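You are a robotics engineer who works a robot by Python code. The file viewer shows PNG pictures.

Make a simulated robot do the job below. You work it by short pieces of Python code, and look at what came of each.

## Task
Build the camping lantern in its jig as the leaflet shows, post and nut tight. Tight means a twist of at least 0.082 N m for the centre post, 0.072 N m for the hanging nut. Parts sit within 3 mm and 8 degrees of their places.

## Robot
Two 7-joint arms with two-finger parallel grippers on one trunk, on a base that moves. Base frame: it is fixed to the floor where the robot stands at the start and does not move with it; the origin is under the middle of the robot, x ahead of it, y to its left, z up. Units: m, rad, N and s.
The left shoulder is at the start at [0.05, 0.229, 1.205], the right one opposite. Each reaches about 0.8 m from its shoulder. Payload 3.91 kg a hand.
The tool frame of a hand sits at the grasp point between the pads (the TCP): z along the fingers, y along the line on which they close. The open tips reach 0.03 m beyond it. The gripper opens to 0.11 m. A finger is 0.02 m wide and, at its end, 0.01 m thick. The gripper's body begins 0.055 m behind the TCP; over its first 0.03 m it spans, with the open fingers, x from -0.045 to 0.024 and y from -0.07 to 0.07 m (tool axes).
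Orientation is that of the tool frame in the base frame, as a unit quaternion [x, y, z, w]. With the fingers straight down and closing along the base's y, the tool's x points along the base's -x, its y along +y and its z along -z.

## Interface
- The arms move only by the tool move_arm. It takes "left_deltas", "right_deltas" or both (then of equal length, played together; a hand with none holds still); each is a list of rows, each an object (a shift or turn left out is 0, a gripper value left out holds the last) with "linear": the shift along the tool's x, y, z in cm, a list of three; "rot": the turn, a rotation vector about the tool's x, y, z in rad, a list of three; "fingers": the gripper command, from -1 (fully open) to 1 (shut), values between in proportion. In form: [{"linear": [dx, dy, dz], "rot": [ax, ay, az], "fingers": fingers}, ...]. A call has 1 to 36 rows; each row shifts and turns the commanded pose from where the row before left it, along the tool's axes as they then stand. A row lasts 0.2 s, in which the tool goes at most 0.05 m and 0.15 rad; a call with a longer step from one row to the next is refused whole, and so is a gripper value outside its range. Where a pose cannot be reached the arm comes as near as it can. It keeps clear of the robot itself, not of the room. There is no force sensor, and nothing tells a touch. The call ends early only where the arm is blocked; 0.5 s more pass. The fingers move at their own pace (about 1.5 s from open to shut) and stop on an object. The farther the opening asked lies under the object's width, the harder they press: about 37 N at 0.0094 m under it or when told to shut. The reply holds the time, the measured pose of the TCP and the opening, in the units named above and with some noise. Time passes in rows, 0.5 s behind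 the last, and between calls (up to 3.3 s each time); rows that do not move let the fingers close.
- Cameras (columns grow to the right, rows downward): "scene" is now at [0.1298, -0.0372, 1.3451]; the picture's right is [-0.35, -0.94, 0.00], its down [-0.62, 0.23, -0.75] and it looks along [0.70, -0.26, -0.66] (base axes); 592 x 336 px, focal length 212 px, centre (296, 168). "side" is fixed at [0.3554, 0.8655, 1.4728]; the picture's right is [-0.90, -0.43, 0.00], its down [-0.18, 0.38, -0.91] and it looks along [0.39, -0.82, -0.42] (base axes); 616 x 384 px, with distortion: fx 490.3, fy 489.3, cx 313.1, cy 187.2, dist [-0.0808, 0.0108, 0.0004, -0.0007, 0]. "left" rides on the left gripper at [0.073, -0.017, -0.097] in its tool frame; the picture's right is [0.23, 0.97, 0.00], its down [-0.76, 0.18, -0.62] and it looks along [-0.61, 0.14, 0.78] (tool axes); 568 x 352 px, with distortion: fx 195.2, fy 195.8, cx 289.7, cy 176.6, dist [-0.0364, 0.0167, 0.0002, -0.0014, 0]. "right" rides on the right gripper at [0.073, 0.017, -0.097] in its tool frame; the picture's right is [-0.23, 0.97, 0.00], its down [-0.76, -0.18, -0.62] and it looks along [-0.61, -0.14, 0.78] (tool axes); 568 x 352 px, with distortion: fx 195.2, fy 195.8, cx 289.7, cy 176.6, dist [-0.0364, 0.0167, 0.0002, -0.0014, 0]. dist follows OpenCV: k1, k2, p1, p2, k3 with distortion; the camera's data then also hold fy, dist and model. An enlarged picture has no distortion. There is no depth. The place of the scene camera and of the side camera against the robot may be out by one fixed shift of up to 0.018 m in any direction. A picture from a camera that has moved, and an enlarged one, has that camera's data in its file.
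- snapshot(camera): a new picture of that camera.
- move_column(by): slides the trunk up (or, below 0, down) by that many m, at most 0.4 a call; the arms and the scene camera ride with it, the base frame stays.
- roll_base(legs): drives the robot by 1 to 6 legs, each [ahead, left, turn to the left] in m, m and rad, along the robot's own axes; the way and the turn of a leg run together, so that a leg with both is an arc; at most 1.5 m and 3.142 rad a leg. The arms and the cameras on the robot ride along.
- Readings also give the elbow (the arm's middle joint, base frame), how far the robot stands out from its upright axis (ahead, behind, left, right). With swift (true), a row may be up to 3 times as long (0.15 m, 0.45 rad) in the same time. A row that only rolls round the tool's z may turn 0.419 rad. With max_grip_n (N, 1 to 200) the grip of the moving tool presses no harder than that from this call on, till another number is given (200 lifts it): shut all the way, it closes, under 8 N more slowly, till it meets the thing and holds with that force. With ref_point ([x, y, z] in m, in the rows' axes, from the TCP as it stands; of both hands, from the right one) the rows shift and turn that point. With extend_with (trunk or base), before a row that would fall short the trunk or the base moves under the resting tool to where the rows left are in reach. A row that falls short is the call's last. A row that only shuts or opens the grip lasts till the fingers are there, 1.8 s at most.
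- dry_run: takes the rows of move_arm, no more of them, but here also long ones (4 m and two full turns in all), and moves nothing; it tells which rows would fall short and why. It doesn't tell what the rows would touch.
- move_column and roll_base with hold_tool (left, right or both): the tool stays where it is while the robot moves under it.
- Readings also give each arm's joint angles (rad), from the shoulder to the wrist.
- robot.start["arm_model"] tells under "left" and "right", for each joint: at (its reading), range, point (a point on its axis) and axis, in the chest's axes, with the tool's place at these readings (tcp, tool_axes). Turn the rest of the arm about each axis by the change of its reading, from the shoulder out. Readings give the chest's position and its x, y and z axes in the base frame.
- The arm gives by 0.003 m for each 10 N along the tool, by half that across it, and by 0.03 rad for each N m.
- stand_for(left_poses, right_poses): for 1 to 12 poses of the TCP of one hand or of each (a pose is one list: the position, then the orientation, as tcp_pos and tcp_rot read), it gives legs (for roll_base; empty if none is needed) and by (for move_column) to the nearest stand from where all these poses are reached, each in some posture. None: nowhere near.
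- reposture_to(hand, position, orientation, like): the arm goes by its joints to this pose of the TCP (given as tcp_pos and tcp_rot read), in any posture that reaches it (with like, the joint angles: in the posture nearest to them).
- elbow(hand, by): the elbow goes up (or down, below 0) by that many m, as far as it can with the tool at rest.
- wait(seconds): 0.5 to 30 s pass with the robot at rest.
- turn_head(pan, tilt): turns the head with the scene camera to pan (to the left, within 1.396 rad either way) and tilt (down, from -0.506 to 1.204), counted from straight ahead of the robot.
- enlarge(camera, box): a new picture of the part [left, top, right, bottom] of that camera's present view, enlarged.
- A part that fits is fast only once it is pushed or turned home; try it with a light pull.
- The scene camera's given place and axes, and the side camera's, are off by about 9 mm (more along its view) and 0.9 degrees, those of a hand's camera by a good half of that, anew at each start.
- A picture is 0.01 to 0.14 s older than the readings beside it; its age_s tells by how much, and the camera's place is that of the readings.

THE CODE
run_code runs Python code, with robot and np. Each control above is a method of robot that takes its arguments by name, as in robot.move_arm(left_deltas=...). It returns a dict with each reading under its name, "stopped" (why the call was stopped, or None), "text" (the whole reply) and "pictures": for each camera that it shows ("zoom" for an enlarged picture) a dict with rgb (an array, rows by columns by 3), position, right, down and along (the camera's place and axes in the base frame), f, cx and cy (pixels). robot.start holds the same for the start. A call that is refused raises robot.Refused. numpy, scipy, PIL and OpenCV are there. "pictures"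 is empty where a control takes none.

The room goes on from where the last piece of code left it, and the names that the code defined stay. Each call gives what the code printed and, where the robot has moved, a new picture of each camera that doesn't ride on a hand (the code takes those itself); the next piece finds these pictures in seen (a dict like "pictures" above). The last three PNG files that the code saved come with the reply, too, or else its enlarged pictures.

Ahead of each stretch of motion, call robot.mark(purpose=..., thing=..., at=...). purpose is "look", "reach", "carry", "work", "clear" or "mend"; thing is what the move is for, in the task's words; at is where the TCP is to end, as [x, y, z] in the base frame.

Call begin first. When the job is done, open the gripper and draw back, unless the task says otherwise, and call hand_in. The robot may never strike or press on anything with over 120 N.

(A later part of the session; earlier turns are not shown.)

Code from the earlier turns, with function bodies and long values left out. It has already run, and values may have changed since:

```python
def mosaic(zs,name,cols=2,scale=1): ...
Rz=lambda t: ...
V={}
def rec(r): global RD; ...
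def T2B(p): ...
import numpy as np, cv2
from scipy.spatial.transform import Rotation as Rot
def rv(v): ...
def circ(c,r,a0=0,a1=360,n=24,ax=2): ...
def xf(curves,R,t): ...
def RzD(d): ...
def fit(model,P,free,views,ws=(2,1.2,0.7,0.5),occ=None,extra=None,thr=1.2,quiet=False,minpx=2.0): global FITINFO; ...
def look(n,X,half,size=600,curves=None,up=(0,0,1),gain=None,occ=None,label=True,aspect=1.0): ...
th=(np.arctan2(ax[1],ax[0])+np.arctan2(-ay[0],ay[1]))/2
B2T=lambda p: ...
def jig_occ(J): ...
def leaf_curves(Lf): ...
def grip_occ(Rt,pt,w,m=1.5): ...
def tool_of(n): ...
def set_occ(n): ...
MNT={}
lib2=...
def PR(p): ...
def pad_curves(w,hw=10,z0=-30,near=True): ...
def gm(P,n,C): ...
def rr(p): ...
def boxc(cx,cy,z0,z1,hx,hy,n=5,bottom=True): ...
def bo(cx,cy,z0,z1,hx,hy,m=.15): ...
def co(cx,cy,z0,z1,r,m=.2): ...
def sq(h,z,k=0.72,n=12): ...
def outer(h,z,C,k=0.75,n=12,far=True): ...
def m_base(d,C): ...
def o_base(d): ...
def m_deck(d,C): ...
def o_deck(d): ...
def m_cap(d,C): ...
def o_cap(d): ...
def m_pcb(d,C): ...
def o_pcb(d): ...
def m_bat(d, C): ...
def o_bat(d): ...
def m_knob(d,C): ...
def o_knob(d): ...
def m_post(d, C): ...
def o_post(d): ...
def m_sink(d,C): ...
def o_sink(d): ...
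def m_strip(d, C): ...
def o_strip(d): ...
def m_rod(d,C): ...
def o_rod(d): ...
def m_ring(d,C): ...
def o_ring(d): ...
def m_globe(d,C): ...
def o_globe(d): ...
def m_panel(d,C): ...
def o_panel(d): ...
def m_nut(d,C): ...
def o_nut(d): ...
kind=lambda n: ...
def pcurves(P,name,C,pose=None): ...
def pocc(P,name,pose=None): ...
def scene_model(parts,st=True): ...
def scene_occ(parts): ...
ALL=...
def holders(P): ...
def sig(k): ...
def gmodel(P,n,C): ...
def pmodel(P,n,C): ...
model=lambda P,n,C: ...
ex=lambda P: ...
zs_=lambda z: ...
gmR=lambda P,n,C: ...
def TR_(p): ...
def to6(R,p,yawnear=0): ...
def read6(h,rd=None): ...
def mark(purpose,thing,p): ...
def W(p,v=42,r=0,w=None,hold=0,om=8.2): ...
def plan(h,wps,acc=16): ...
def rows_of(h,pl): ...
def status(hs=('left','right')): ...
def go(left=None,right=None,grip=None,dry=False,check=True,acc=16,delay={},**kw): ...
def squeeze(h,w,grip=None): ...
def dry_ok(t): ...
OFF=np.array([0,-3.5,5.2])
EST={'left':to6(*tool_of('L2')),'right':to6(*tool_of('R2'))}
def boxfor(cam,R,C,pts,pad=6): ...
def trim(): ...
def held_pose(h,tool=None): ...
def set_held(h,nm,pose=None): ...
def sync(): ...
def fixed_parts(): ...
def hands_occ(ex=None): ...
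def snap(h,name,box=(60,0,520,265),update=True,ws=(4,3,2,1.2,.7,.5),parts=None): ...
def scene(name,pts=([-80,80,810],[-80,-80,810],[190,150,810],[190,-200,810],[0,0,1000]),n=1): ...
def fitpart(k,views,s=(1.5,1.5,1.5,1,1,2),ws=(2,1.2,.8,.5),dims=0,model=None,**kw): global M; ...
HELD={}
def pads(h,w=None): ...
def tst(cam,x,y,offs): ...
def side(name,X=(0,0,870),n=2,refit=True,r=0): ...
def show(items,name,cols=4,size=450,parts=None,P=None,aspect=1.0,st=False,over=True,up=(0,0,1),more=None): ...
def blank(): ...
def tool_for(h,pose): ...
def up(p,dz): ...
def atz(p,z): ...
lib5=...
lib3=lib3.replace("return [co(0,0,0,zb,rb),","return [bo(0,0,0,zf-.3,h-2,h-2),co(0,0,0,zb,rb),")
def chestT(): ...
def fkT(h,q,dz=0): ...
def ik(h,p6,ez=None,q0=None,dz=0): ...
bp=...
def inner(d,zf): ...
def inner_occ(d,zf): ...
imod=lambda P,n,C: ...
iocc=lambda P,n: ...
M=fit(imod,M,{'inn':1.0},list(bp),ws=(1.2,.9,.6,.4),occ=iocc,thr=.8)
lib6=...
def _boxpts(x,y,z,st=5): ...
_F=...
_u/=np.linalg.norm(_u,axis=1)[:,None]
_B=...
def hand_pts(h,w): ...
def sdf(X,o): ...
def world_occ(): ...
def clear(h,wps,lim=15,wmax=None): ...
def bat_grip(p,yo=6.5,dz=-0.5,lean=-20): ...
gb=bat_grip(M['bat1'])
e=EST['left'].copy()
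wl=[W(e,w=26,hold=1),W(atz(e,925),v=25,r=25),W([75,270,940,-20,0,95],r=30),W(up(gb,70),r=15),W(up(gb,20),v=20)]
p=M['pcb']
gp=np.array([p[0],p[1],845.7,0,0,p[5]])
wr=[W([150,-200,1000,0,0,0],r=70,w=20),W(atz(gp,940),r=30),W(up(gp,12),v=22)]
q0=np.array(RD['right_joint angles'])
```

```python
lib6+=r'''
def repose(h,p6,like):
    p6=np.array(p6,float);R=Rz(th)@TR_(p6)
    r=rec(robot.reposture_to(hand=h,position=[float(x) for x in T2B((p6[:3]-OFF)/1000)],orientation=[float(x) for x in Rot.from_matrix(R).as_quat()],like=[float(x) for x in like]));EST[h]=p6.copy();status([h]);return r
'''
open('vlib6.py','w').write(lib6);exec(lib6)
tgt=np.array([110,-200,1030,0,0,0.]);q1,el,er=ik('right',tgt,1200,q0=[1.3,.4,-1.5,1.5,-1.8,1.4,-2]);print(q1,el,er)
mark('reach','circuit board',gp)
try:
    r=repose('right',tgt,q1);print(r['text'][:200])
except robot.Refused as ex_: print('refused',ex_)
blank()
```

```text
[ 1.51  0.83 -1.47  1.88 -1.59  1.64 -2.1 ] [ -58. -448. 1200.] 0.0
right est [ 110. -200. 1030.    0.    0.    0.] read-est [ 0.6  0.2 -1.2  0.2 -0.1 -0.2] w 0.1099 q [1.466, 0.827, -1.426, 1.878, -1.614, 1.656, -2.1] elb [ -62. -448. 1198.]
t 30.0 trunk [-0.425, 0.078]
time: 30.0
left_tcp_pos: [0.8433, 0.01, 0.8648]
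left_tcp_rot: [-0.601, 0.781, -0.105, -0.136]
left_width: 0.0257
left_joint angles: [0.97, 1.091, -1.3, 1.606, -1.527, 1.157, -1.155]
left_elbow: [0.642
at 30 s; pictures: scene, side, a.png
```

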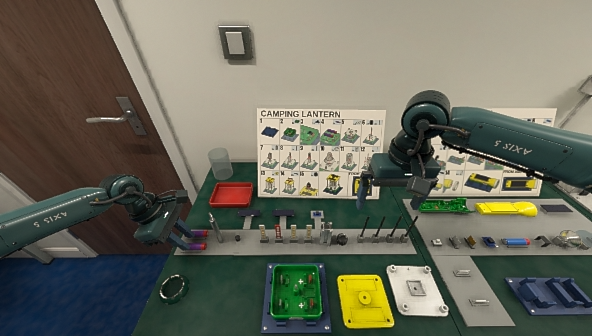

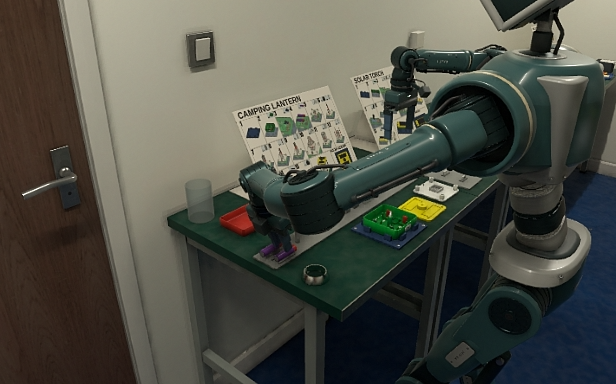

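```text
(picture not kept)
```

```python
snap('right','R8',box=(20,0,560,265))
wr=[W(atz(gp,960),r=50,w=20),W(up(gp,12),v=25)]
clear('right',wr);go(right=wr)
snap('right','R9',box=(20,0,560,265));fitpart('pcb',['R9','R8'],s=(1.5,1.5,.3,0,0,2))
show([('R9','pcb',30),('R9',(200,-70,820),130)],'a.png',2,600,more=pads('right'),st=True)
```

```text
R8 n=1092/1148 med=0.12mm
R8 tool [ 109.85 -200.8  1029.46    0.23    0.19   -0.19] vs dead reckoning [-0.15 -0.8  -0.54  0.23  0.19 -0.19] sd [0.25 0.35 0.11 0.06 0.05 0.05]
right 11 rows; clearances (mm,row): {'pcb': (8.6, 11)}
right est [234.98 -69.87 857.7    0.     0.     0.03] read-est [0.5 1.7 0.1 0.  0.  0.1] w 0.0203 q [1.253, 0.143, -1.564, 0.895, -1.798, 1.347, -2.37] elb [  10. -255. 1119.]
t 32.6 trunk [-0.43, 0.073]
R9 n=205/212 med=0.08mm
R9 tool [235.72 -69.94 857.37   0.04   0.07  -0.03] vs dead reckoning [ 0.74 -0.07 -0.33  0.04  0.07 -0.06] sd [0.7  0.84 0.41 0.03 0.05 0.07]
R9 n=40/40 med=0.11mm
pcb [235.   -69.95 810.45   0.     0.     0.35] change [ 0.03 -0.08  0.02  0.    0.    0.33] sd [0.16 0.08 0.29 0.64]
at 33 s; pictures: scene, side, a.png
```

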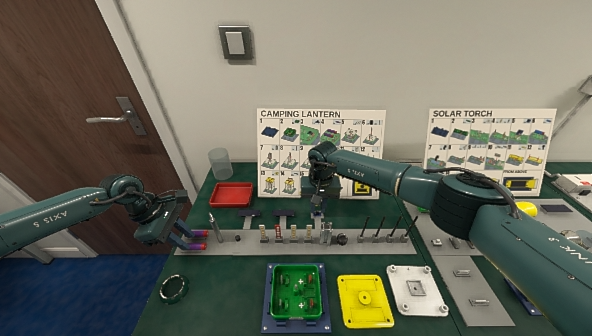

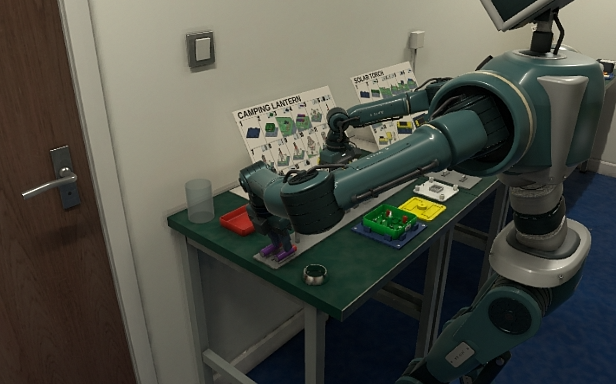

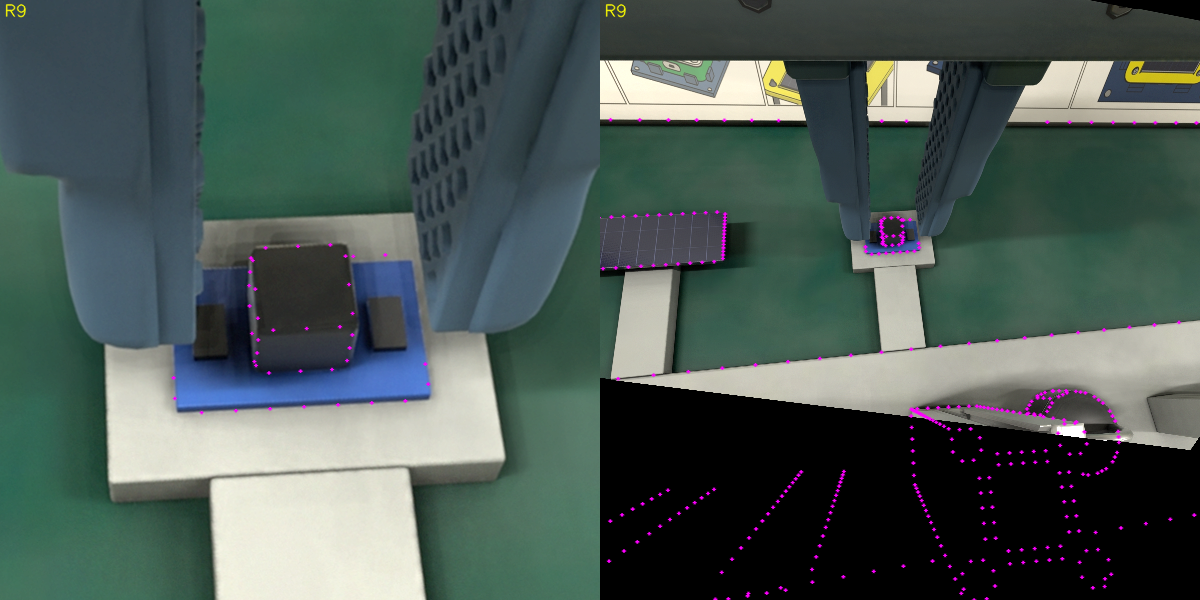

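```python
lib3=lib3.replace("return rect(0,0,t,hx,hy,7,.1)+boxc(0,0,t,t+hq,q,q,3)","return rect(0,0,t,hx,hy,9,.1)+rect(0,0,0,hx,hy,9,.1)+boxc(0,0,t,t+hq,q,q,4)").replace("def o_pcb(d): return [bo(0,0,d[2],d[2]+d[4],d[3],d[3])]","def o_pcb(d): return [bo(0,0,d[2],d[2]+d[4],d[3],d[3]),bo(0,0,0,d[2],d[0],d[1],.05)]");open('vlib3.py','w').write(lib3);exec(lib3)
lib2=lib2.replace("def grip_occ(Rt,pt,w,m=1.5)","def grip_occ(Rt,pt,w,m=0.7)");open('vlib2.py','w').write(lib2);exec(lib2);set_occ('R9')
M['d_pcb']=np.array([8,13,1.6,4.75,9.3]);M['pcb'][2]=810.3
fitpart('pcb',['R9','R8','sc2','sd2','L2','sc3'],s=(1,1,.1,0,0,2),dims=.3,ws=(.8,.6,.4));print(M['d_pcb'])
p=M['pcb'];gp=np.array([p[0],p[1],845.8,0,0,p[5]])
go(right=[W(gp,v=8)]);squeeze('right',0,grip=30);set_held('right','pcb')
b=M['base'];seat=np.r_[b[:3]+PR(b)@[0,-30.05,4.1],0,0,b[5]-360];hv=tool_for('right',up(seat,7));print(hv)
mark('carry','circuit board',tool_for('right',seat))
e=EST['right'].copy()
wr=[W(atz(e,945),v=30,r=40),W([60,-45,945,0,0,0],r=40),W(atz(hv,905),r=20),W(hv,v=18)]
clear('right',wr);go(right=wr)
snap('right','R10');side('sd10',(0,0,850))
fitpart('base',['R10','sd10'],s=(.5,.5,0,0,0,.5));fitpart('pcb',['R10','sd10'],s=(1,1,.5,.5,.5,1),ws=(1,.7,.4));set_held('right','pcb')
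show([('R10','pcb',35),('sd10','pcb',50)],'a.png',2,600,parts=['pcb'],more=xf(inner(M['inn'],M['d_base'][2])[:12],PR(M['base']),M['base'][:3]))
```

```text
R9 n=67/67 med=0.10mm  sc2 n=86/86 med=0.09mm  sd2 n=60/62 med=0.11mm  L2 n=43/43 med=0.08mm  sc3 n=86/86 med=0.11mm
pcb [234.99 -69.96 810.36   0.     0.     0.11] change [-0.02 -0.01  0.06  0.    0.   -0.24] sd [0.08 0.04 0.08 0.33]
[ 7.8642 12.9181  1.6759  4.7519  9.2017]
right est [234.99 -69.96 845.8    0.     0.     0.11] read-est [ 0.6  1.6  1.   0.  -0.1 -0.1] w 0.0203 q [1.237, 0.133, -1.569, 0.869, -1.803, 1.328, -2.381] elb [  10. -253. 1114.]
t 33.4 trunk [-0.43, 0.073]
right width 0.0091 t 34.5
in hand pcb origin in tool [ 0.    0.   35.44] tilt of its axis in tool (deg) [0. 0.] yaw-rel 0.00
[  0.331  -29.8148 859.035    0.       0.       0.1291]
right 13 rows; clearances (mm,row): {'base': (8.4, 13), 'held-base': (7.2, 13), 'held-inner': (4.1, 13), 'inner': (3.6, 13), 'held-jig': (11.1, 13)}
right est [  0.33 -29.81 859.04   0.     0.     0.13] read-est [-1.  -0.5 -0.4 -0.1 -0.1  0.2] w 0.0091 q [1.175, 0.365, -1.721, 1.916, -2.026, 1.438, -1.541] elb [ -11. -327. 1099.]
t 37.6 trunk [-0.43, 0.073]
R10 n=451/454 med=0.11mm
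R10 tool [ -0.89 -30.23 858.77  -0.03  -0.37   0.33] vs dead reckoning [-1.22 -0.42 -0.27 -0.03 -0.37  0.2 ] sd [0.26 0.58 0.22 0.03 0.03 0.05]
sd10 n=593/746 med=0.18mm
sd10 [ 0.07 -0.09  0.09 -0.03 -0.11 -0.06]
R10 n=135/135 med=0.08mm  sd10 n=157/158 med=0.25mm
base [  0.33   0.23 812.5    0.     0.   360.15] change [ 0.06 -0.01  0.    0.    0.    0.02] sd [0.04 0.03 0.07]
R10 n=10/14 med=0.03mm  sd10 n=28/32 med=0.53mm
pcb [ -0.82 -30.42 823.19  -0.02  -0.39   0.38] change [-0.16 -0.17 -0.15  0.02 -0.01  0.04] sd [0.25 0.63 0.36 0.49 0.49 0.91]
in hand pcb origin in tool [ 0.16 -0.17 35.58] tilt of its axis in tool (deg) [ 0.01 -0.02] yaw-rel 0.04
at 38 s; pictures: scene, side, a.png
```

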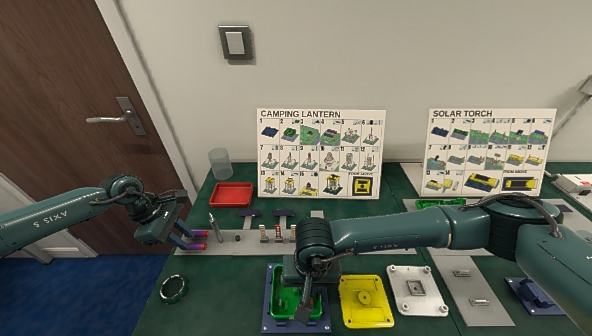

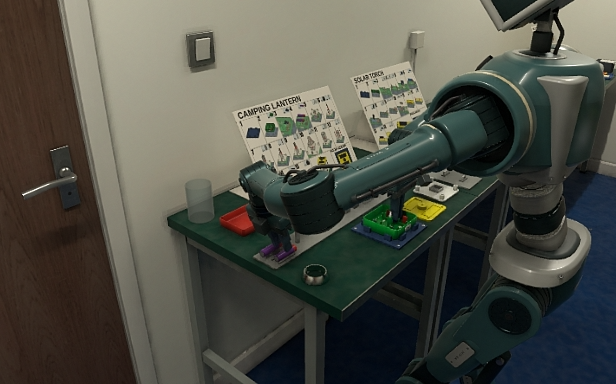

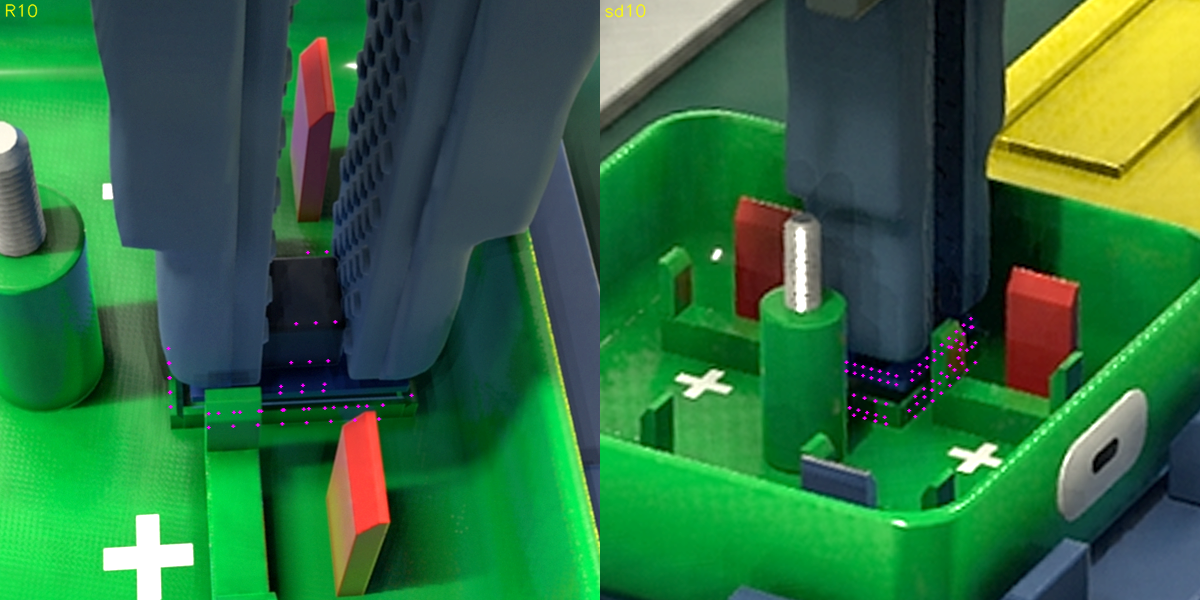

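```python
M['pcb'][2]-=1.0;M['pcb'][0]-=0.2
fitpart('pcb',['R10','sd10'],s=(1,.5,1,.5,.5,1),ws=(.8,.6,.4),thr=.7)
ims=[look(n,M['pcb'][:3]+[0,0,3],hw,600,cv,gain=g,occ=pocc(M,'pcb'),up=u) for n,hw,g,u in(('R10',18,3.5,(1,0,0)),('sd10',22,4,(0,0,1))) for cv in(None,lambda C:pcurves(M,'pcb',C))]
mosaic(ims,'a.png',2);set_held('right','pcb')
```

```text
R10 n=20/20 med=0.05mm  sd10 n=32/32 med=0.36mm
pcb [ -1.14 -30.45 822.36   0.    -0.48   0.39] change [-0.12 -0.02  0.18  0.02 -0.09  0.02] sd [0.2  0.44 0.32 0.48 0.48 0.66]
in hand pcb origin in tool [ 0.49 -0.19 36.4 ] tilt of its axis in tool (deg) [ 0.1  -0.03] yaw-rel 0.06
at 38 s; pictures: a.png
```

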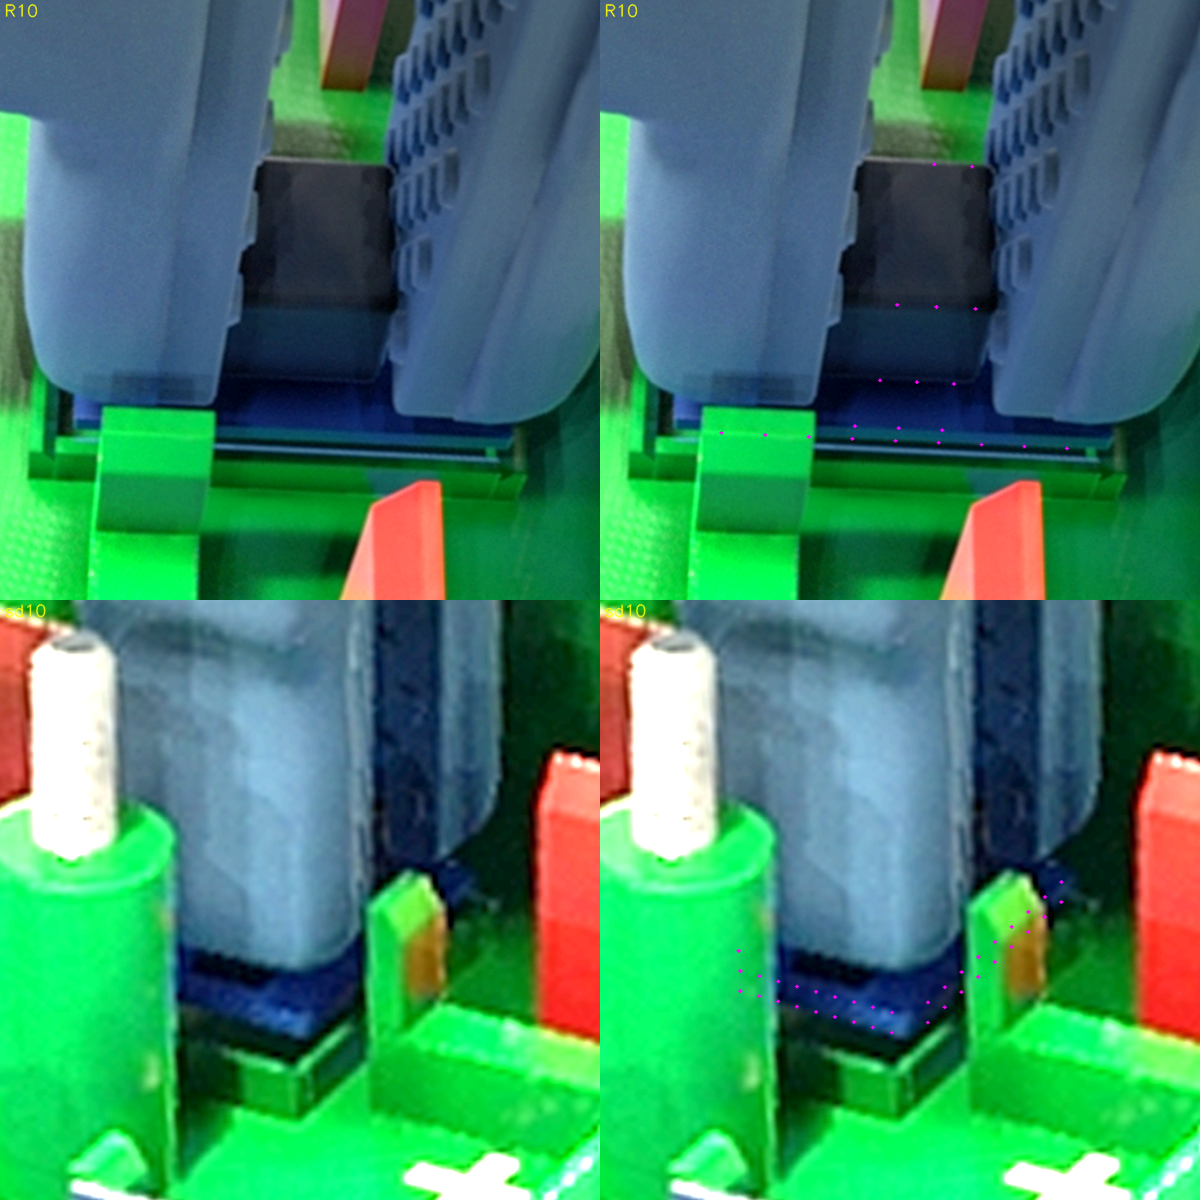

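```python
b=M['base'];seat=np.r_[b[:3]+PR(b)@[0,-30.05,4.1],0,0,b[5]-360];tg=tool_for('right',seat);print(tg)
go(right=[W(atz(tg,EST['right'][2]),v=3,hold=1),W(up(tg,-0.7),v=3)])
cmd=EST['right'].copy()
snap('right','R11',update=False);side('sd11',(0,0,850),refit=True)
M['pcb']=held_pose('right',tool_of('R11'));print(M['pcb'],seat)
fitpart('pcb',['R11'],s=(.5,.3,.5,.5,.5,1),ws=(.8,.6,.4),thr=.7)
ims=[look(n,M['pcb'][:3]+[0,0,3],hw,600,cv,gain=g,occ=pocc(M,'pcb'),up=u) for n,hw,g,u in(('R11',18,3.5,(1,0,0)),('sd11',22,4,(0,0,1))) for cv in(None,)]
mosaic(ims,'a.png',2)
```

```text
[  0.9597 -29.6121 853.001   -0.0337   0.1033   0.0909]
right est [  0.96 -29.61 852.3   -0.03   0.1    0.09] read-est [ 1.2  0.8  0.1 -0.3  0.3  0. ] w 0.0091 q [1.166, 0.361, -1.723, 1.892, -2.023, 1.428, -1.559] elb [  -8. -324. 1096.]
t 39.0 trunk [-0.43, 0.073]
R11 n=400/403 med=0.10mm
R11 tool [  1.72 -30.04 853.15  -0.08   0.44   0.18] vs dead reckoning [ 0.76 -0.43  0.85 -0.05  0.33  0.09] sd [0.41 0.99 0.22 0.03 0.03 0.06]
sd11 n=565/720 med=0.18mm
sd11 [ 0.09 -0.09  0.09 -0.02 -0.12 -0.07]
[  0.9537 -30.2854 816.7509  -0.0457   0.3322   0.2444] [  0.4056 -29.8237 816.6      0.       0.       0.1517]
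R11 n=15/20 med=0.15mm
pcb [  0.88 -30.29 816.72  -0.09   0.25   0.62] change [-0.07 -0.   -0.03 -0.04 -0.09  0.37] sd [0.25 0.3  0.43 0.5  0.48 0.9 ]
at 39 s; pictures: scene, side, a.png
```

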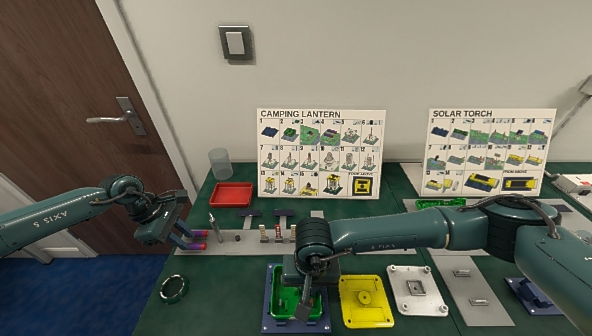

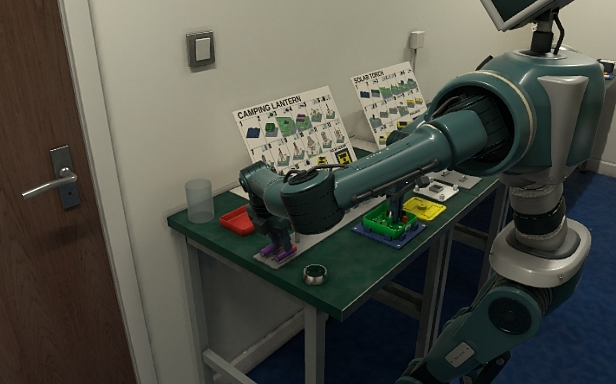

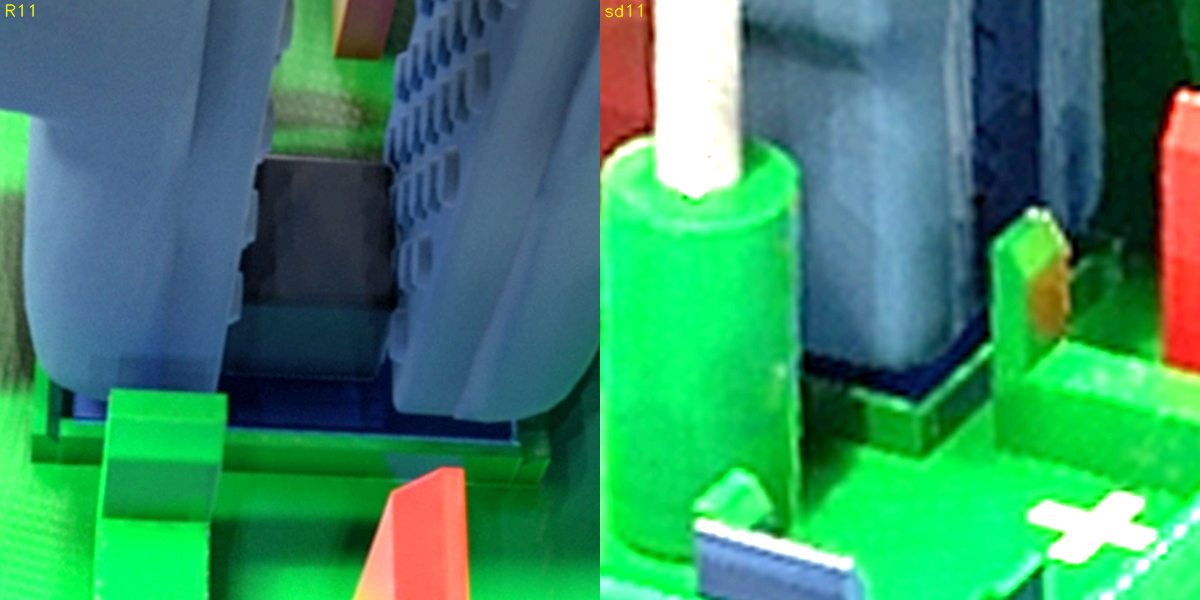

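```python
mark('work','circuit board',up(cmd,-3.5))
go(right=[W(up(cmd,-3.5),v=2,hold=1)])
snap('right','R12',update=False)
go(right=[W(up(cmd,2.7),v=3,hold=1)])
snap('right','R13',update=False,parts=[k for k in fixed_parts() if k!='base']);side('sd13',(0,0,850))
b0=M['base'].copy();fitpart('base',['R13','sd13'],s=(.5,.5,2,1,1,.5),ws=(2.5,2,1.2,.7));b1=M['base'].copy();M['base']=b0
ims=[look(n,[0,-30,820],hw,600,None,gain=g,up=u) for n,hw,g,u in(('R12',30,3.5,(1,0,0)),('R13',30,3.5,(1,0,0)),('sd13',80,3,(0,0,1)))]
mosaic(ims,'a.png',3)
for n in V:
    if 'tool' in V[n]:
        h=V[n]['cam'];rd=V[n]['rd'];p,R,_=fkT(h,rd[h+'_joint angles'],(RD['trunk travel left (down, up)'][1]-rd['trunk travel left (down, up)'][1])*1000);t=V[n]['tool']
        print(n,'fk-pnp',(to6(R,p,t[5])-t).round(2),'read-pnp',(read6(h,rd)-t).round(2),'campos',(B2T(V[n]['position'])+OFF-V[n]['C']).round(2))
```

```text
right est [  0.96 -29.61 848.8   -0.03   0.1    0.09] read-est [ 1.2  0.8  3.4 -0.3  0.3  0. ] w 0.0091 q [1.166, 0.361, -1.723, 1.89, -2.023, 1.426, -1.56] elb [  -8. -324. 1096.]
t 39.7 trunk [-0.43, 0.073]
R12 n=387/389 med=0.10mm
R12 tool [  1.69 -29.98 852.96  -0.03   0.35   0.19] vs dead reckoning [ 0.73 -0.37  4.16  0.    0.24  0.1 ] sd [0.42 1.04 0.23 0.03 0.03 0.06]
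right est [  0.96 -29.61 855.    -0.03   0.1    0.09] read-est [-0.1 -0.9  0.2 -0.3  0.3  0. ] w 0.0091 q [1.169, 0.363, -1.721, 1.897, -2.019, 1.431, -1.555] elb [  -8. -327. 1095.]
t 41.0 trunk [-0.43, 0.073]
R13 n=276/278 med=0.11mm
R13 tool [  1.72 -30.09 855.35  -0.09   0.42   0.15] vs dead reckoning [ 0.76 -0.48  0.35 -0.06  0.31  0.06] sd [0.68 1.13 0.23 0.03 0.05 0.12]
sd13 n=576/733 med=0.17mm
sd13 [ 0.08 -0.11  0.07 -0.02 -0.14 -0.07]
R13 n=131/131 med=0.11mm  sd13 n=153/156 med=0.22mm
base [  0.58   0.12 812.45  -0.01   0.26 359.98] change [ 0.25 -0.11 -0.05 -0.01  0.26 -0.17] sd [0.07 0.04 0.07 0.09 0.1  0.08]
L3 fk-pnp [-0.85  0.87 -0.41 -0.08  0.1  -0.05] read-pnp [-0.96  0.79  0.18 -0.23  0.05 -0.16] campos [ 1.93 -0.71  4.97]
L4 fk-pnp [-0.55  1.04 -0.67 -0.06 -0.05 -0.  ] read-pnp [-0.67  0.17 -1.64 -0.02  0.   -0.15] campos [ 1.51 -1.    3.38]
L5 fk-pnp [-0.54  0.63  0.56  0.08 -0.   -0.06] read-pnp [-0.7   0.37 -0.05 -0.04  0.08 -0.1 ] campos [-1.39  2.81  3.43]
L6 fk-pnp [ 0.1   0.36  1.14  0.12 -0.   -0.04] read-pnp [-0.5   1.23  0.08  0.08  0.22  0.01] campos [-0.47  1.77  4.67]
L7 fk-pnp [-0.42  1.27  2.87 -0.14 -0.25  0.  ] read-pnp [-1.2  -0.39  0.56 -0.06 -0.15  0.04] campos [0.64 4.41 3.21]
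R8 fk-pnp [-0.28  1.06 -4.37 -0.08 -0.    0.04] read-pnp [ 0.73  1.03 -0.66  0.01 -0.28 -0.02] campos [-2.78  3.17  5.99]
R9 fk-pnp [-0.12  0.89  0.7  -0.17 -0.11  0.04] read-pnp [-0.27  1.8   0.43 -0.04 -0.07  0.17] campos [-2.07  3.72  6.49]
R10 fk-pnp [ 0.38  0.56  0.63 -0.17  0.12 -0.02] read-pnp [ 0.26 -0.07 -0.17 -0.06  0.25  0.05] campos [-1.29  1.94  6.17]
R11 fk-pnp [-0.12  0.72  0.43 -0.16 -0.14  0.17] read-pnp [ 0.46  1.23 -0.75 -0.21 -0.01 -0.05] campos [-2.56  1.59  5.38]
R12 fk-pnp [ 0.49  0.81  0.37 -0.14 -0.06  0.12] read-pnp [ 0.49  1.17 -0.76 -0.26  0.08 -0.05] campos [-2.48  1.59  5.47]
R13 fk-pnp [-0.48  0.37  0.11 -0.14 -0.07  0.04] read-pnp [-0.84 -0.42 -0.15 -0.19  0.01 -0.02] campos [-3.07  1.64  6.61]
at 41 s; pictures: scene, side, a.png
```

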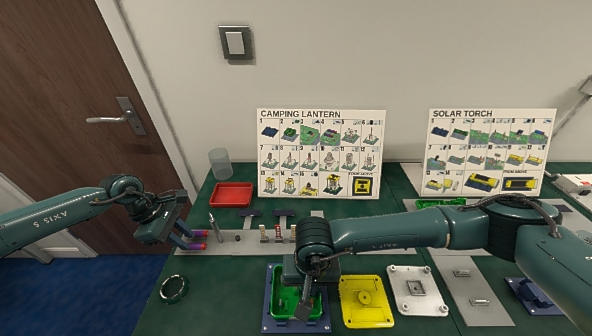

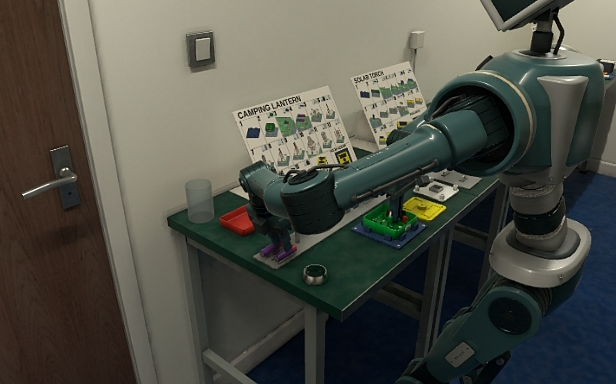

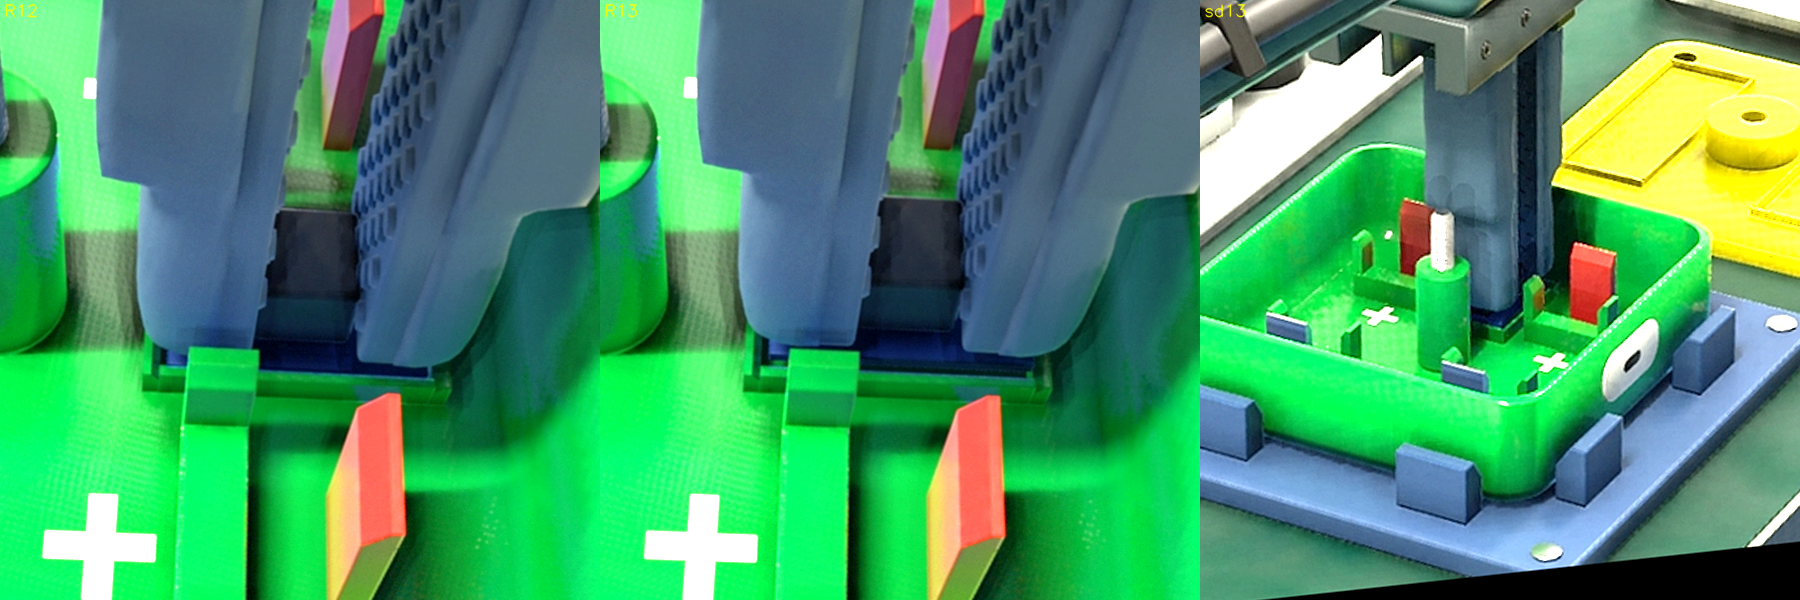

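```python
# small correction of the right mount (tilt seen in both the joint model and the readings)
Rt,pt=tool_of('R13');Q=rv(np.radians([-0.15,0,0.04]));tip=pt+Rt@[0,0,25];Rn=Q@Rt;pn=tip-Rn@[0,0,25];MNT['right']=(Rn.T@V['R13']['R'],Rn.T@(V['R13']['C']-pn))
M['base'][:2]=b1[:2];M['base'][5]=b1[5]
go(right=[W(up(cmd,-7),v=3,hold=2)])
snap('right','R14',update=False)
go(right=[W(up(cmd,2.0),v=4)])
snap('right','R15',update=False,parts=[k for k in fixed_parts() if k!='base'])
b0=M['base'].copy();fitpart('base',['R15'],s=(.5,.5,2,1,1,.5),ws=(2.5,2,1.2,.7));b1=M['base'].copy();M['base']=b0
mosaic([look(n,[0,-30,820],hw,600,None,gain=g,up=u) for n,hw,g,u in(('R14',30,3.5,(1,0,0)),('R15',30,3.5,(1,0,0)))],'a.png',2)
```

```text
right est [  0.96 -29.61 845.3   -0.03   0.1    0.09] read-est [ 0.3  0.7  7.8 -0.2  0.2  0. ] w 0.0091 q [1.166, 0.361, -1.723, 1.89, -2.025, 1.426, -1.559] elb [ -10. -326. 1095.]
t 42.3 trunk [-0.43, 0.073]
R14 n=224/386 med=0.17mm
R14 tool [  1.24 -30.73 848.94   1.5   -0.6    0.27] vs dead reckoning [ 0.28 -1.11  3.64  1.53 -0.7   0.18] sd [1.02 1.9  0.42 0.04 0.04 0.15]
right est [  0.96 -29.61 854.3   -0.03   0.1    0.09] read-est [ 0.9  1.6  0.2 -0.3  0.3  0. ] w 0.0091 q [1.169, 0.361, -1.721, 1.895, -2.019, 1.429, -1.555] elb [  -8. -324. 1093.]
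t 43.9 trunk [-0.43, 0.073]
R15 n=275/277 med=0.10mm
R15 tool [  1.69 -29.84 854.78  -0.22   0.41   0.19] vs dead reckoning [ 0.73 -0.23  0.48 -0.18  0.31  0.1 ] sd [0.68 1.13 0.23 0.03 0.05 0.12]
R15 n=132/132 med=0.09mm
base [  0.81   0.11 812.4    0.     0.05 360.06] change [ 0.23 -0.01 -0.1   0.    0.05  0.08] sd [0.1  0.05 0.1  0.11 0.17 0.09]
at 44 s; pictures: scene, side, a.png
```

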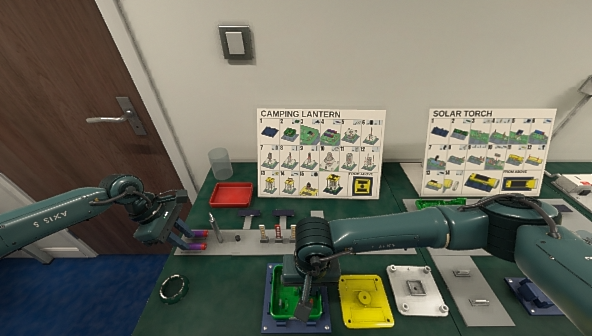

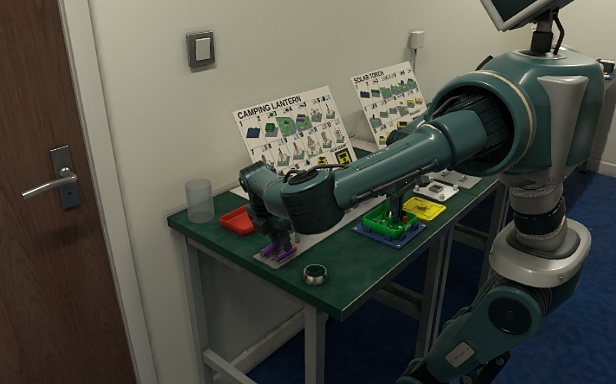

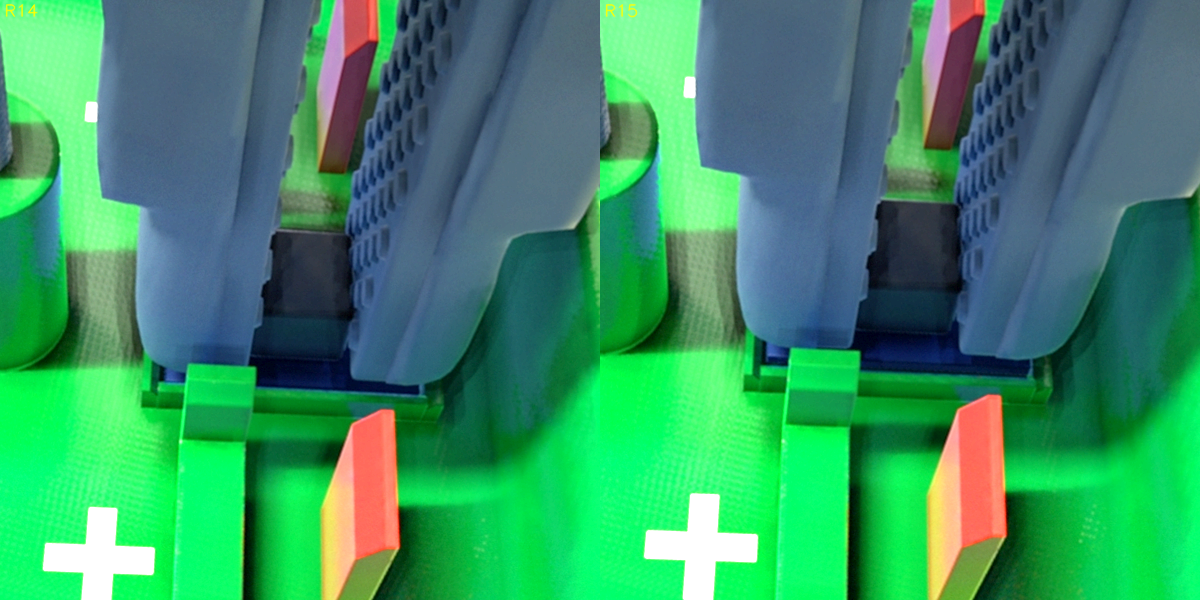

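```python
lib5=lib5.replace("v=grab(name,h,box);Rm,tm=MNT[h];Rt=TR_(EST[h]);v['R']=Rt@Rm;v['C']=EST[h][:3]+Rt@tm;","v=grab(name,h,box or ((50,0,520,265) if h=='left' else (60,0,530,265)));Rm,tm=MNT[h];g=guess(h);Rt=TR_(g);v['R']=Rt@Rm;v['C']=g[:3]+Rt@tm;").replace("box=(60,0,520,265),update=True,ws=(4,3,2,1.2,.7,.5)","box=None,update=True,ws=(3,2,1.2,.7,.5)").replace("v['tool']=e\n","v['tool']=e\n    if np.abs((e-g)*[1,1,1,4,4,4]).max()>2: print('  NOTE differs from the readings by',(e-g).round(2))\n")
lib5+=r'''
def guess(h):
    p,R,_=fkT(h,RD[h+'_joint angles']);a=to6(R,p+[0.2,-0.8,-0.5],EST[h][5]);b=read6(h)+[0.3,-0.6,0.2,0,0,0];return np.where(np.abs(a-b)>2.5,b,a*0.6+b*0.4)
def drop(h):
    sync();HELD.pop(h)
'''
open('vlib5.py','w').write(lib5);exec(lib5)
M['base'][:2]=b1[:2];M['base'][5]=b1[5]
mark('carry','circuit board',cmd)
go(right=[W(up(cmd,-0.3),v=3)])
HELD.pop('right');b=M['base'];M['pcb']=np.r_[b[:3]+PR(b)@[0.1,-30.1,4.05],0,0,b[5]-360]
d=M['deck'];gd=np.array([d[0],d[1],d[2]+M['d_deck'][1]+1.0+30,0,0,d[5]-180]);print(gd,M['d_deck'])
e=EST['right'].copy()
wr=[W(e,w=15,hold=1),W(atz(e,905),v=22,r=20),W(atz(gd,905),r=25,w=46),W(up(gd,18),v=20)]
clear('right',wr)
mark('clear','circuit board',atz(e,905))
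go(right=wr)
snap('right','R16');fitpart('deck',['R16'],s=(1.5,1.5,0,0,0,2))
snap('left','L16');fitpart('bat1',['L16'],s=(1,1,0,0,0,1))
scene('sc16');fitpart('base',['sc16'],s=(.5,.5,0,0,0,.5));fitpart('pcb',['sc16'],s=(.5,.5,0,0,0,1),ws=(.8,.5))
show([('sc16','base',70),('R16','deck',80),('L16','bat1',55)],'a.png',3,600)
```

```text
right est [  0.96 -29.61 852.    -0.03   0.1    0.09] read-est [ 0.5  0.6 -0.  -0.3  0.3  0. ] w 0.0091 q [1.166, 0.361, -1.724, 1.892, -2.023, 1.426, -1.557] elb [  -9. -324. 1095.]
t 44.6 trunk [-0.43, 0.073]
[   9.9367 -289.3154  844.5561    0.        0.       -2.0922] [ 54.8398   8.9971  43.0266   6.8067   4.1475  13.8578   3.4174  16.1914   9.0558 -46.0185   8.04  ]
right 14 rows; clearances (mm,row): {'base': (5.5, 1), 'pcb': (2.5, 1), 'inner': (2.4, 1), 'jig': (9.5, 2), 'deck': (12.3, 14)}
right est [   9.94 -289.32  862.56    0.      0.     -2.09] read-est [ 0.8 -1.7  0.2 -0.5  0.1  0.3] w 0.0457 q [1.154, 1.183, -1.674, 2.098, -1.974, 1.243, -2.121] elb [-160. -511. 1158.]
t 48.0 trunk [-0.43, 0.073]
R16 n=279/287 med=0.10mm
R16 tool [  10.44 -289.85  862.96   -0.41   -0.16   -1.87] vs dead reckoning [ 0.5  -0.54  0.4  -0.41 -0.16  0.23] sd [0.7  0.87 0.44 0.04 0.04 0.08]
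R16 n=165/168 med=0.09mm
deck [   9.94 -289.34  804.56    0.      0.    177.96] change [-0.   -0.02  0.    0.    0.    0.05] sd [0.03 0.04 0.05]
L16 n=317/346 med=0.08mm
L16 tool [120.09 299.69 869.8  -19.62  -0.05  90.29] vs dead reckoning [ 0.29 -0.18  0.46  0.09 -0.05 -0.03] sd [1.61 0.6  0.39 0.03 0.04 0.09]
L16 n=68/72 med=0.05mm
bat1 [119.15 282.96 819.7    0.     0.     0.07] change [ 0.   -0.01  0.    0.    0.    0.01] sd [0.05 0.05 0.13]
sc16 n=1125/1141 med=0.15mm
sc16 {'cam_sc16': array([ 0.3698,  0.8127, -0.0719, -0.0363,  0.0242, -1.1637])}
sc16 n=171/173 med=0.15mm
base [  0.62   0.09 812.5    0.     0.   360.13] change [-0.19 -0.02  0.    0.    0.    0.07] sd [0.06 0.05 0.1 ]
sc16 n=91/91 med=0.15mm
pcb [  1.03 -30.03 816.55   0.     0.     0.08] change [ 0.08 -0.04  0.    0.    0.    0.02] sd [0.07 0.07 0.5 ]
at 48 s; pictures: scene, side, a.png
```

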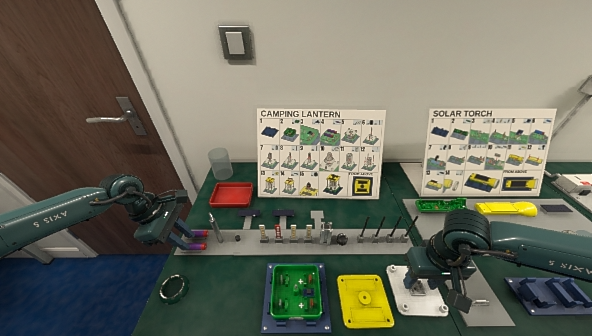

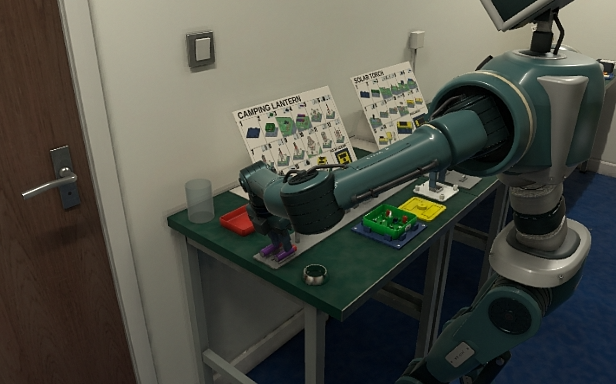

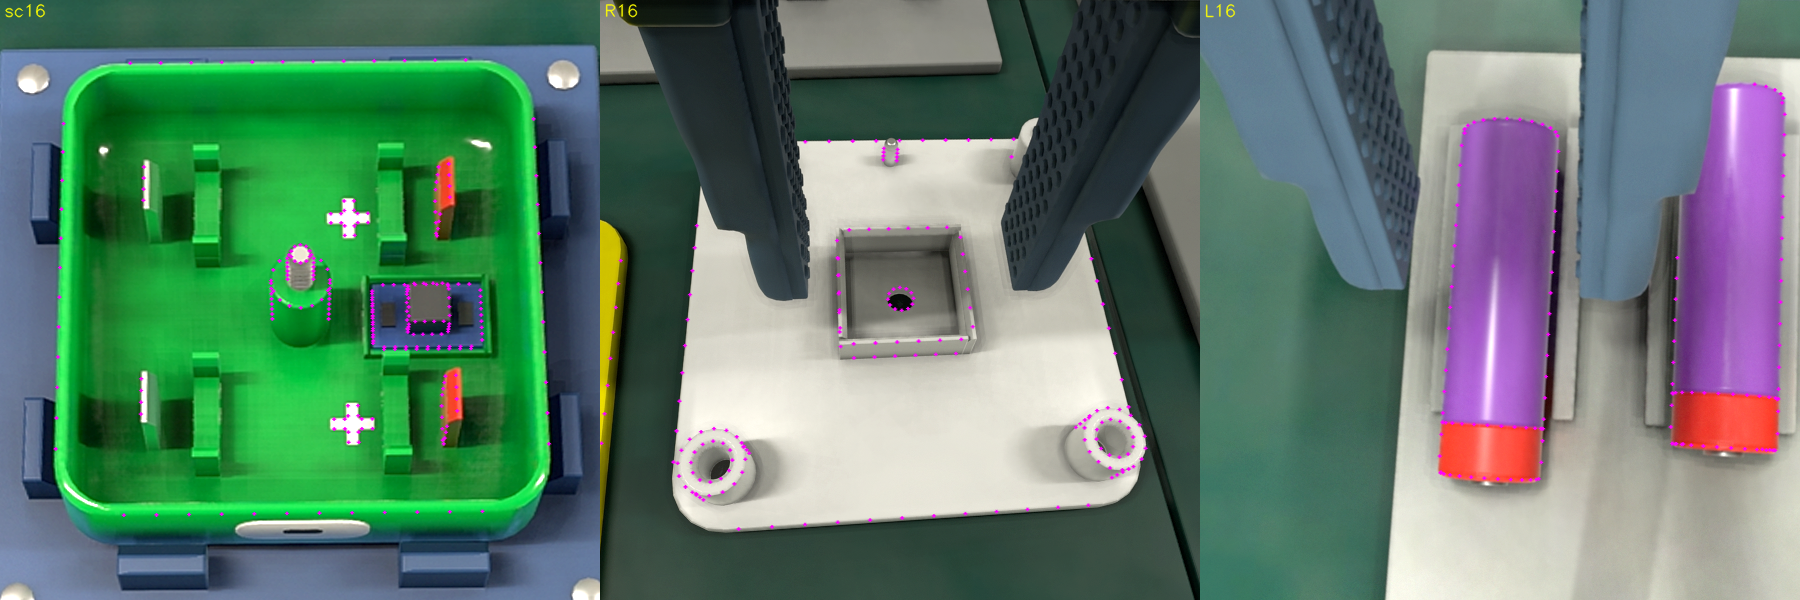

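```python
gb=bat_grip(M['bat1'])
mark('reach','battery cell',gb)
wl=[W(gb,v=12)];clear('left',wl);go(left=wl);squeeze('left',0,grip=36);set_held('left','bat1')
b=M['base'];seat=np.r_[b[:3]+PR(b)@[26,0.55,19.1],0,0,b[5]-360];tg=tool_for('left',seat);hv=up(tg,20);print(tg)
mark('carry','battery cell',tg)
e=EST['left'].copy()
wl=[W(atz(e,905),v=25,r=25),W([50,270,915,*e[3:]],r=40),W(atz(hv,912),r=20),W(hv,v=18)]
clear('left',wl,lim=25)
blank()
```

```text
left 3 rows; clearances (mm,row): {'bat1': (4.4, 2), 'bat2': (9.2, 3), 'tray': (5.6, 3), 'table': (11.2, 3)}
left est [119.15 299.72 847.39 -20.     0.    90.07] read-est [-3.2  1.4 -0.3 -0.1  0.  -0.1] w 0.0257 q [0.934, 1.07, -1.309, 1.566, -1.532, 1.117, -1.194] elb [-142.  487. 1122.]
t 49.8 trunk [-0.43, 0.073]
left width 0.0169 t 50.4
in hand bat1 origin in tool [ 6.28  0.01 31.75] tilt of its axis in tool (deg) [19.6   0.03] yaw-rel -90.00
[ 26.6003  17.4612 859.2908 -20.      -0.0208  90.1334]
left 13 rows; clearances (mm,row): {'bat2': (14.7, 1), 'table': (21.7, 1), 'tray': (16.1, 1), 'held-bat2': (24.4, 1), 'held-table': (16.6, 1), 'held-tray': (11.0, 1), 'held-base': (14.3, 13), 'base': (5.5, 13), 'held-inner': (6.0, 13), 'inner': (15.4, 13), 'held-pcb': (23.2, 13)}
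at 50 s; pictures: scene, side, a.png
```

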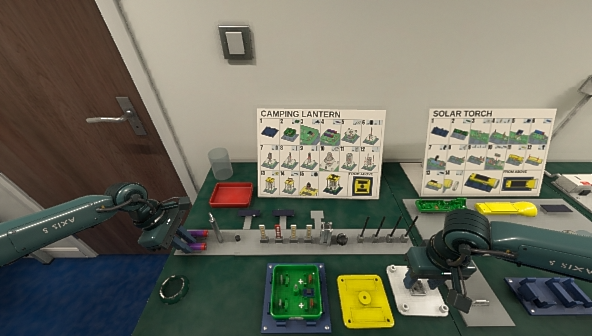

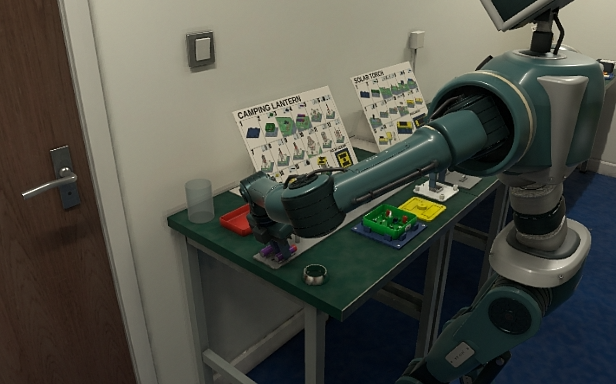

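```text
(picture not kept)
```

```python
go(left=wl)
snap('left','L17');side('sd17',(0,0,850))
fitpart('base',['L17'],s=(.3,.3,0,0,0,.3));fitpart('bat1',['L17','sd17'],s=(1,1,1,1,0,1),ws=(1.5,1,.7,.4));set_held('left','bat1')
show([('L17','bat1',55),('sd17','bat1',70)],'a.png',2,650)
```

```text
left est [ 26.6   17.46 879.29 -20.    -0.02  90.13] read-est [-2.8  1.7  1.1 -0.1  0.  -0.1] w 0.0168 q [0.967, 0.569, -1.428, 1.979, -2.039, 1.246, -0.209] elb [ -53.  376. 1063.]
t 54.0 trunk [-0.43, 0.073]
L17 n=612/634 med=0.10mm
L17 tool [ 23.86  18.3  880.39 -20.11   0.14  89.97] vs dead reckoning [-2.74  0.84  1.09 -0.11  0.16 -0.16] sd [0.53 0.45 0.22 0.03 0.02 0.04]
sd17 n=668/714 med=0.17mm
sd17 [-0.03 -0.1   0.12 -0.09  0.04  0.03]
L17 n=120/120 med=0.07mm
base [  0.63   0.09 812.5    0.     0.   360.13] change [0.01 0.   0.   0.   0.   0.  ] sd [0.05 0.03 0.07]
L17 n=50/51 med=0.07mm  sd17 n=40/41 med=0.18mm
bat1 [ 23.62   0.8  853.     0.21   0.1   -0.26] change [-0.16 -0.69  0.27  0.31  0.   -0.22] sd [0.06 0.06 0.16 0.35 0.16]
in hand bat1 origin in tool [ 7.02  0.17 31.73] tilt of its axis in tool (deg) [19.89  0.02] yaw-rel -90.23
at 54 s; pictures: scene, side, a.png
```

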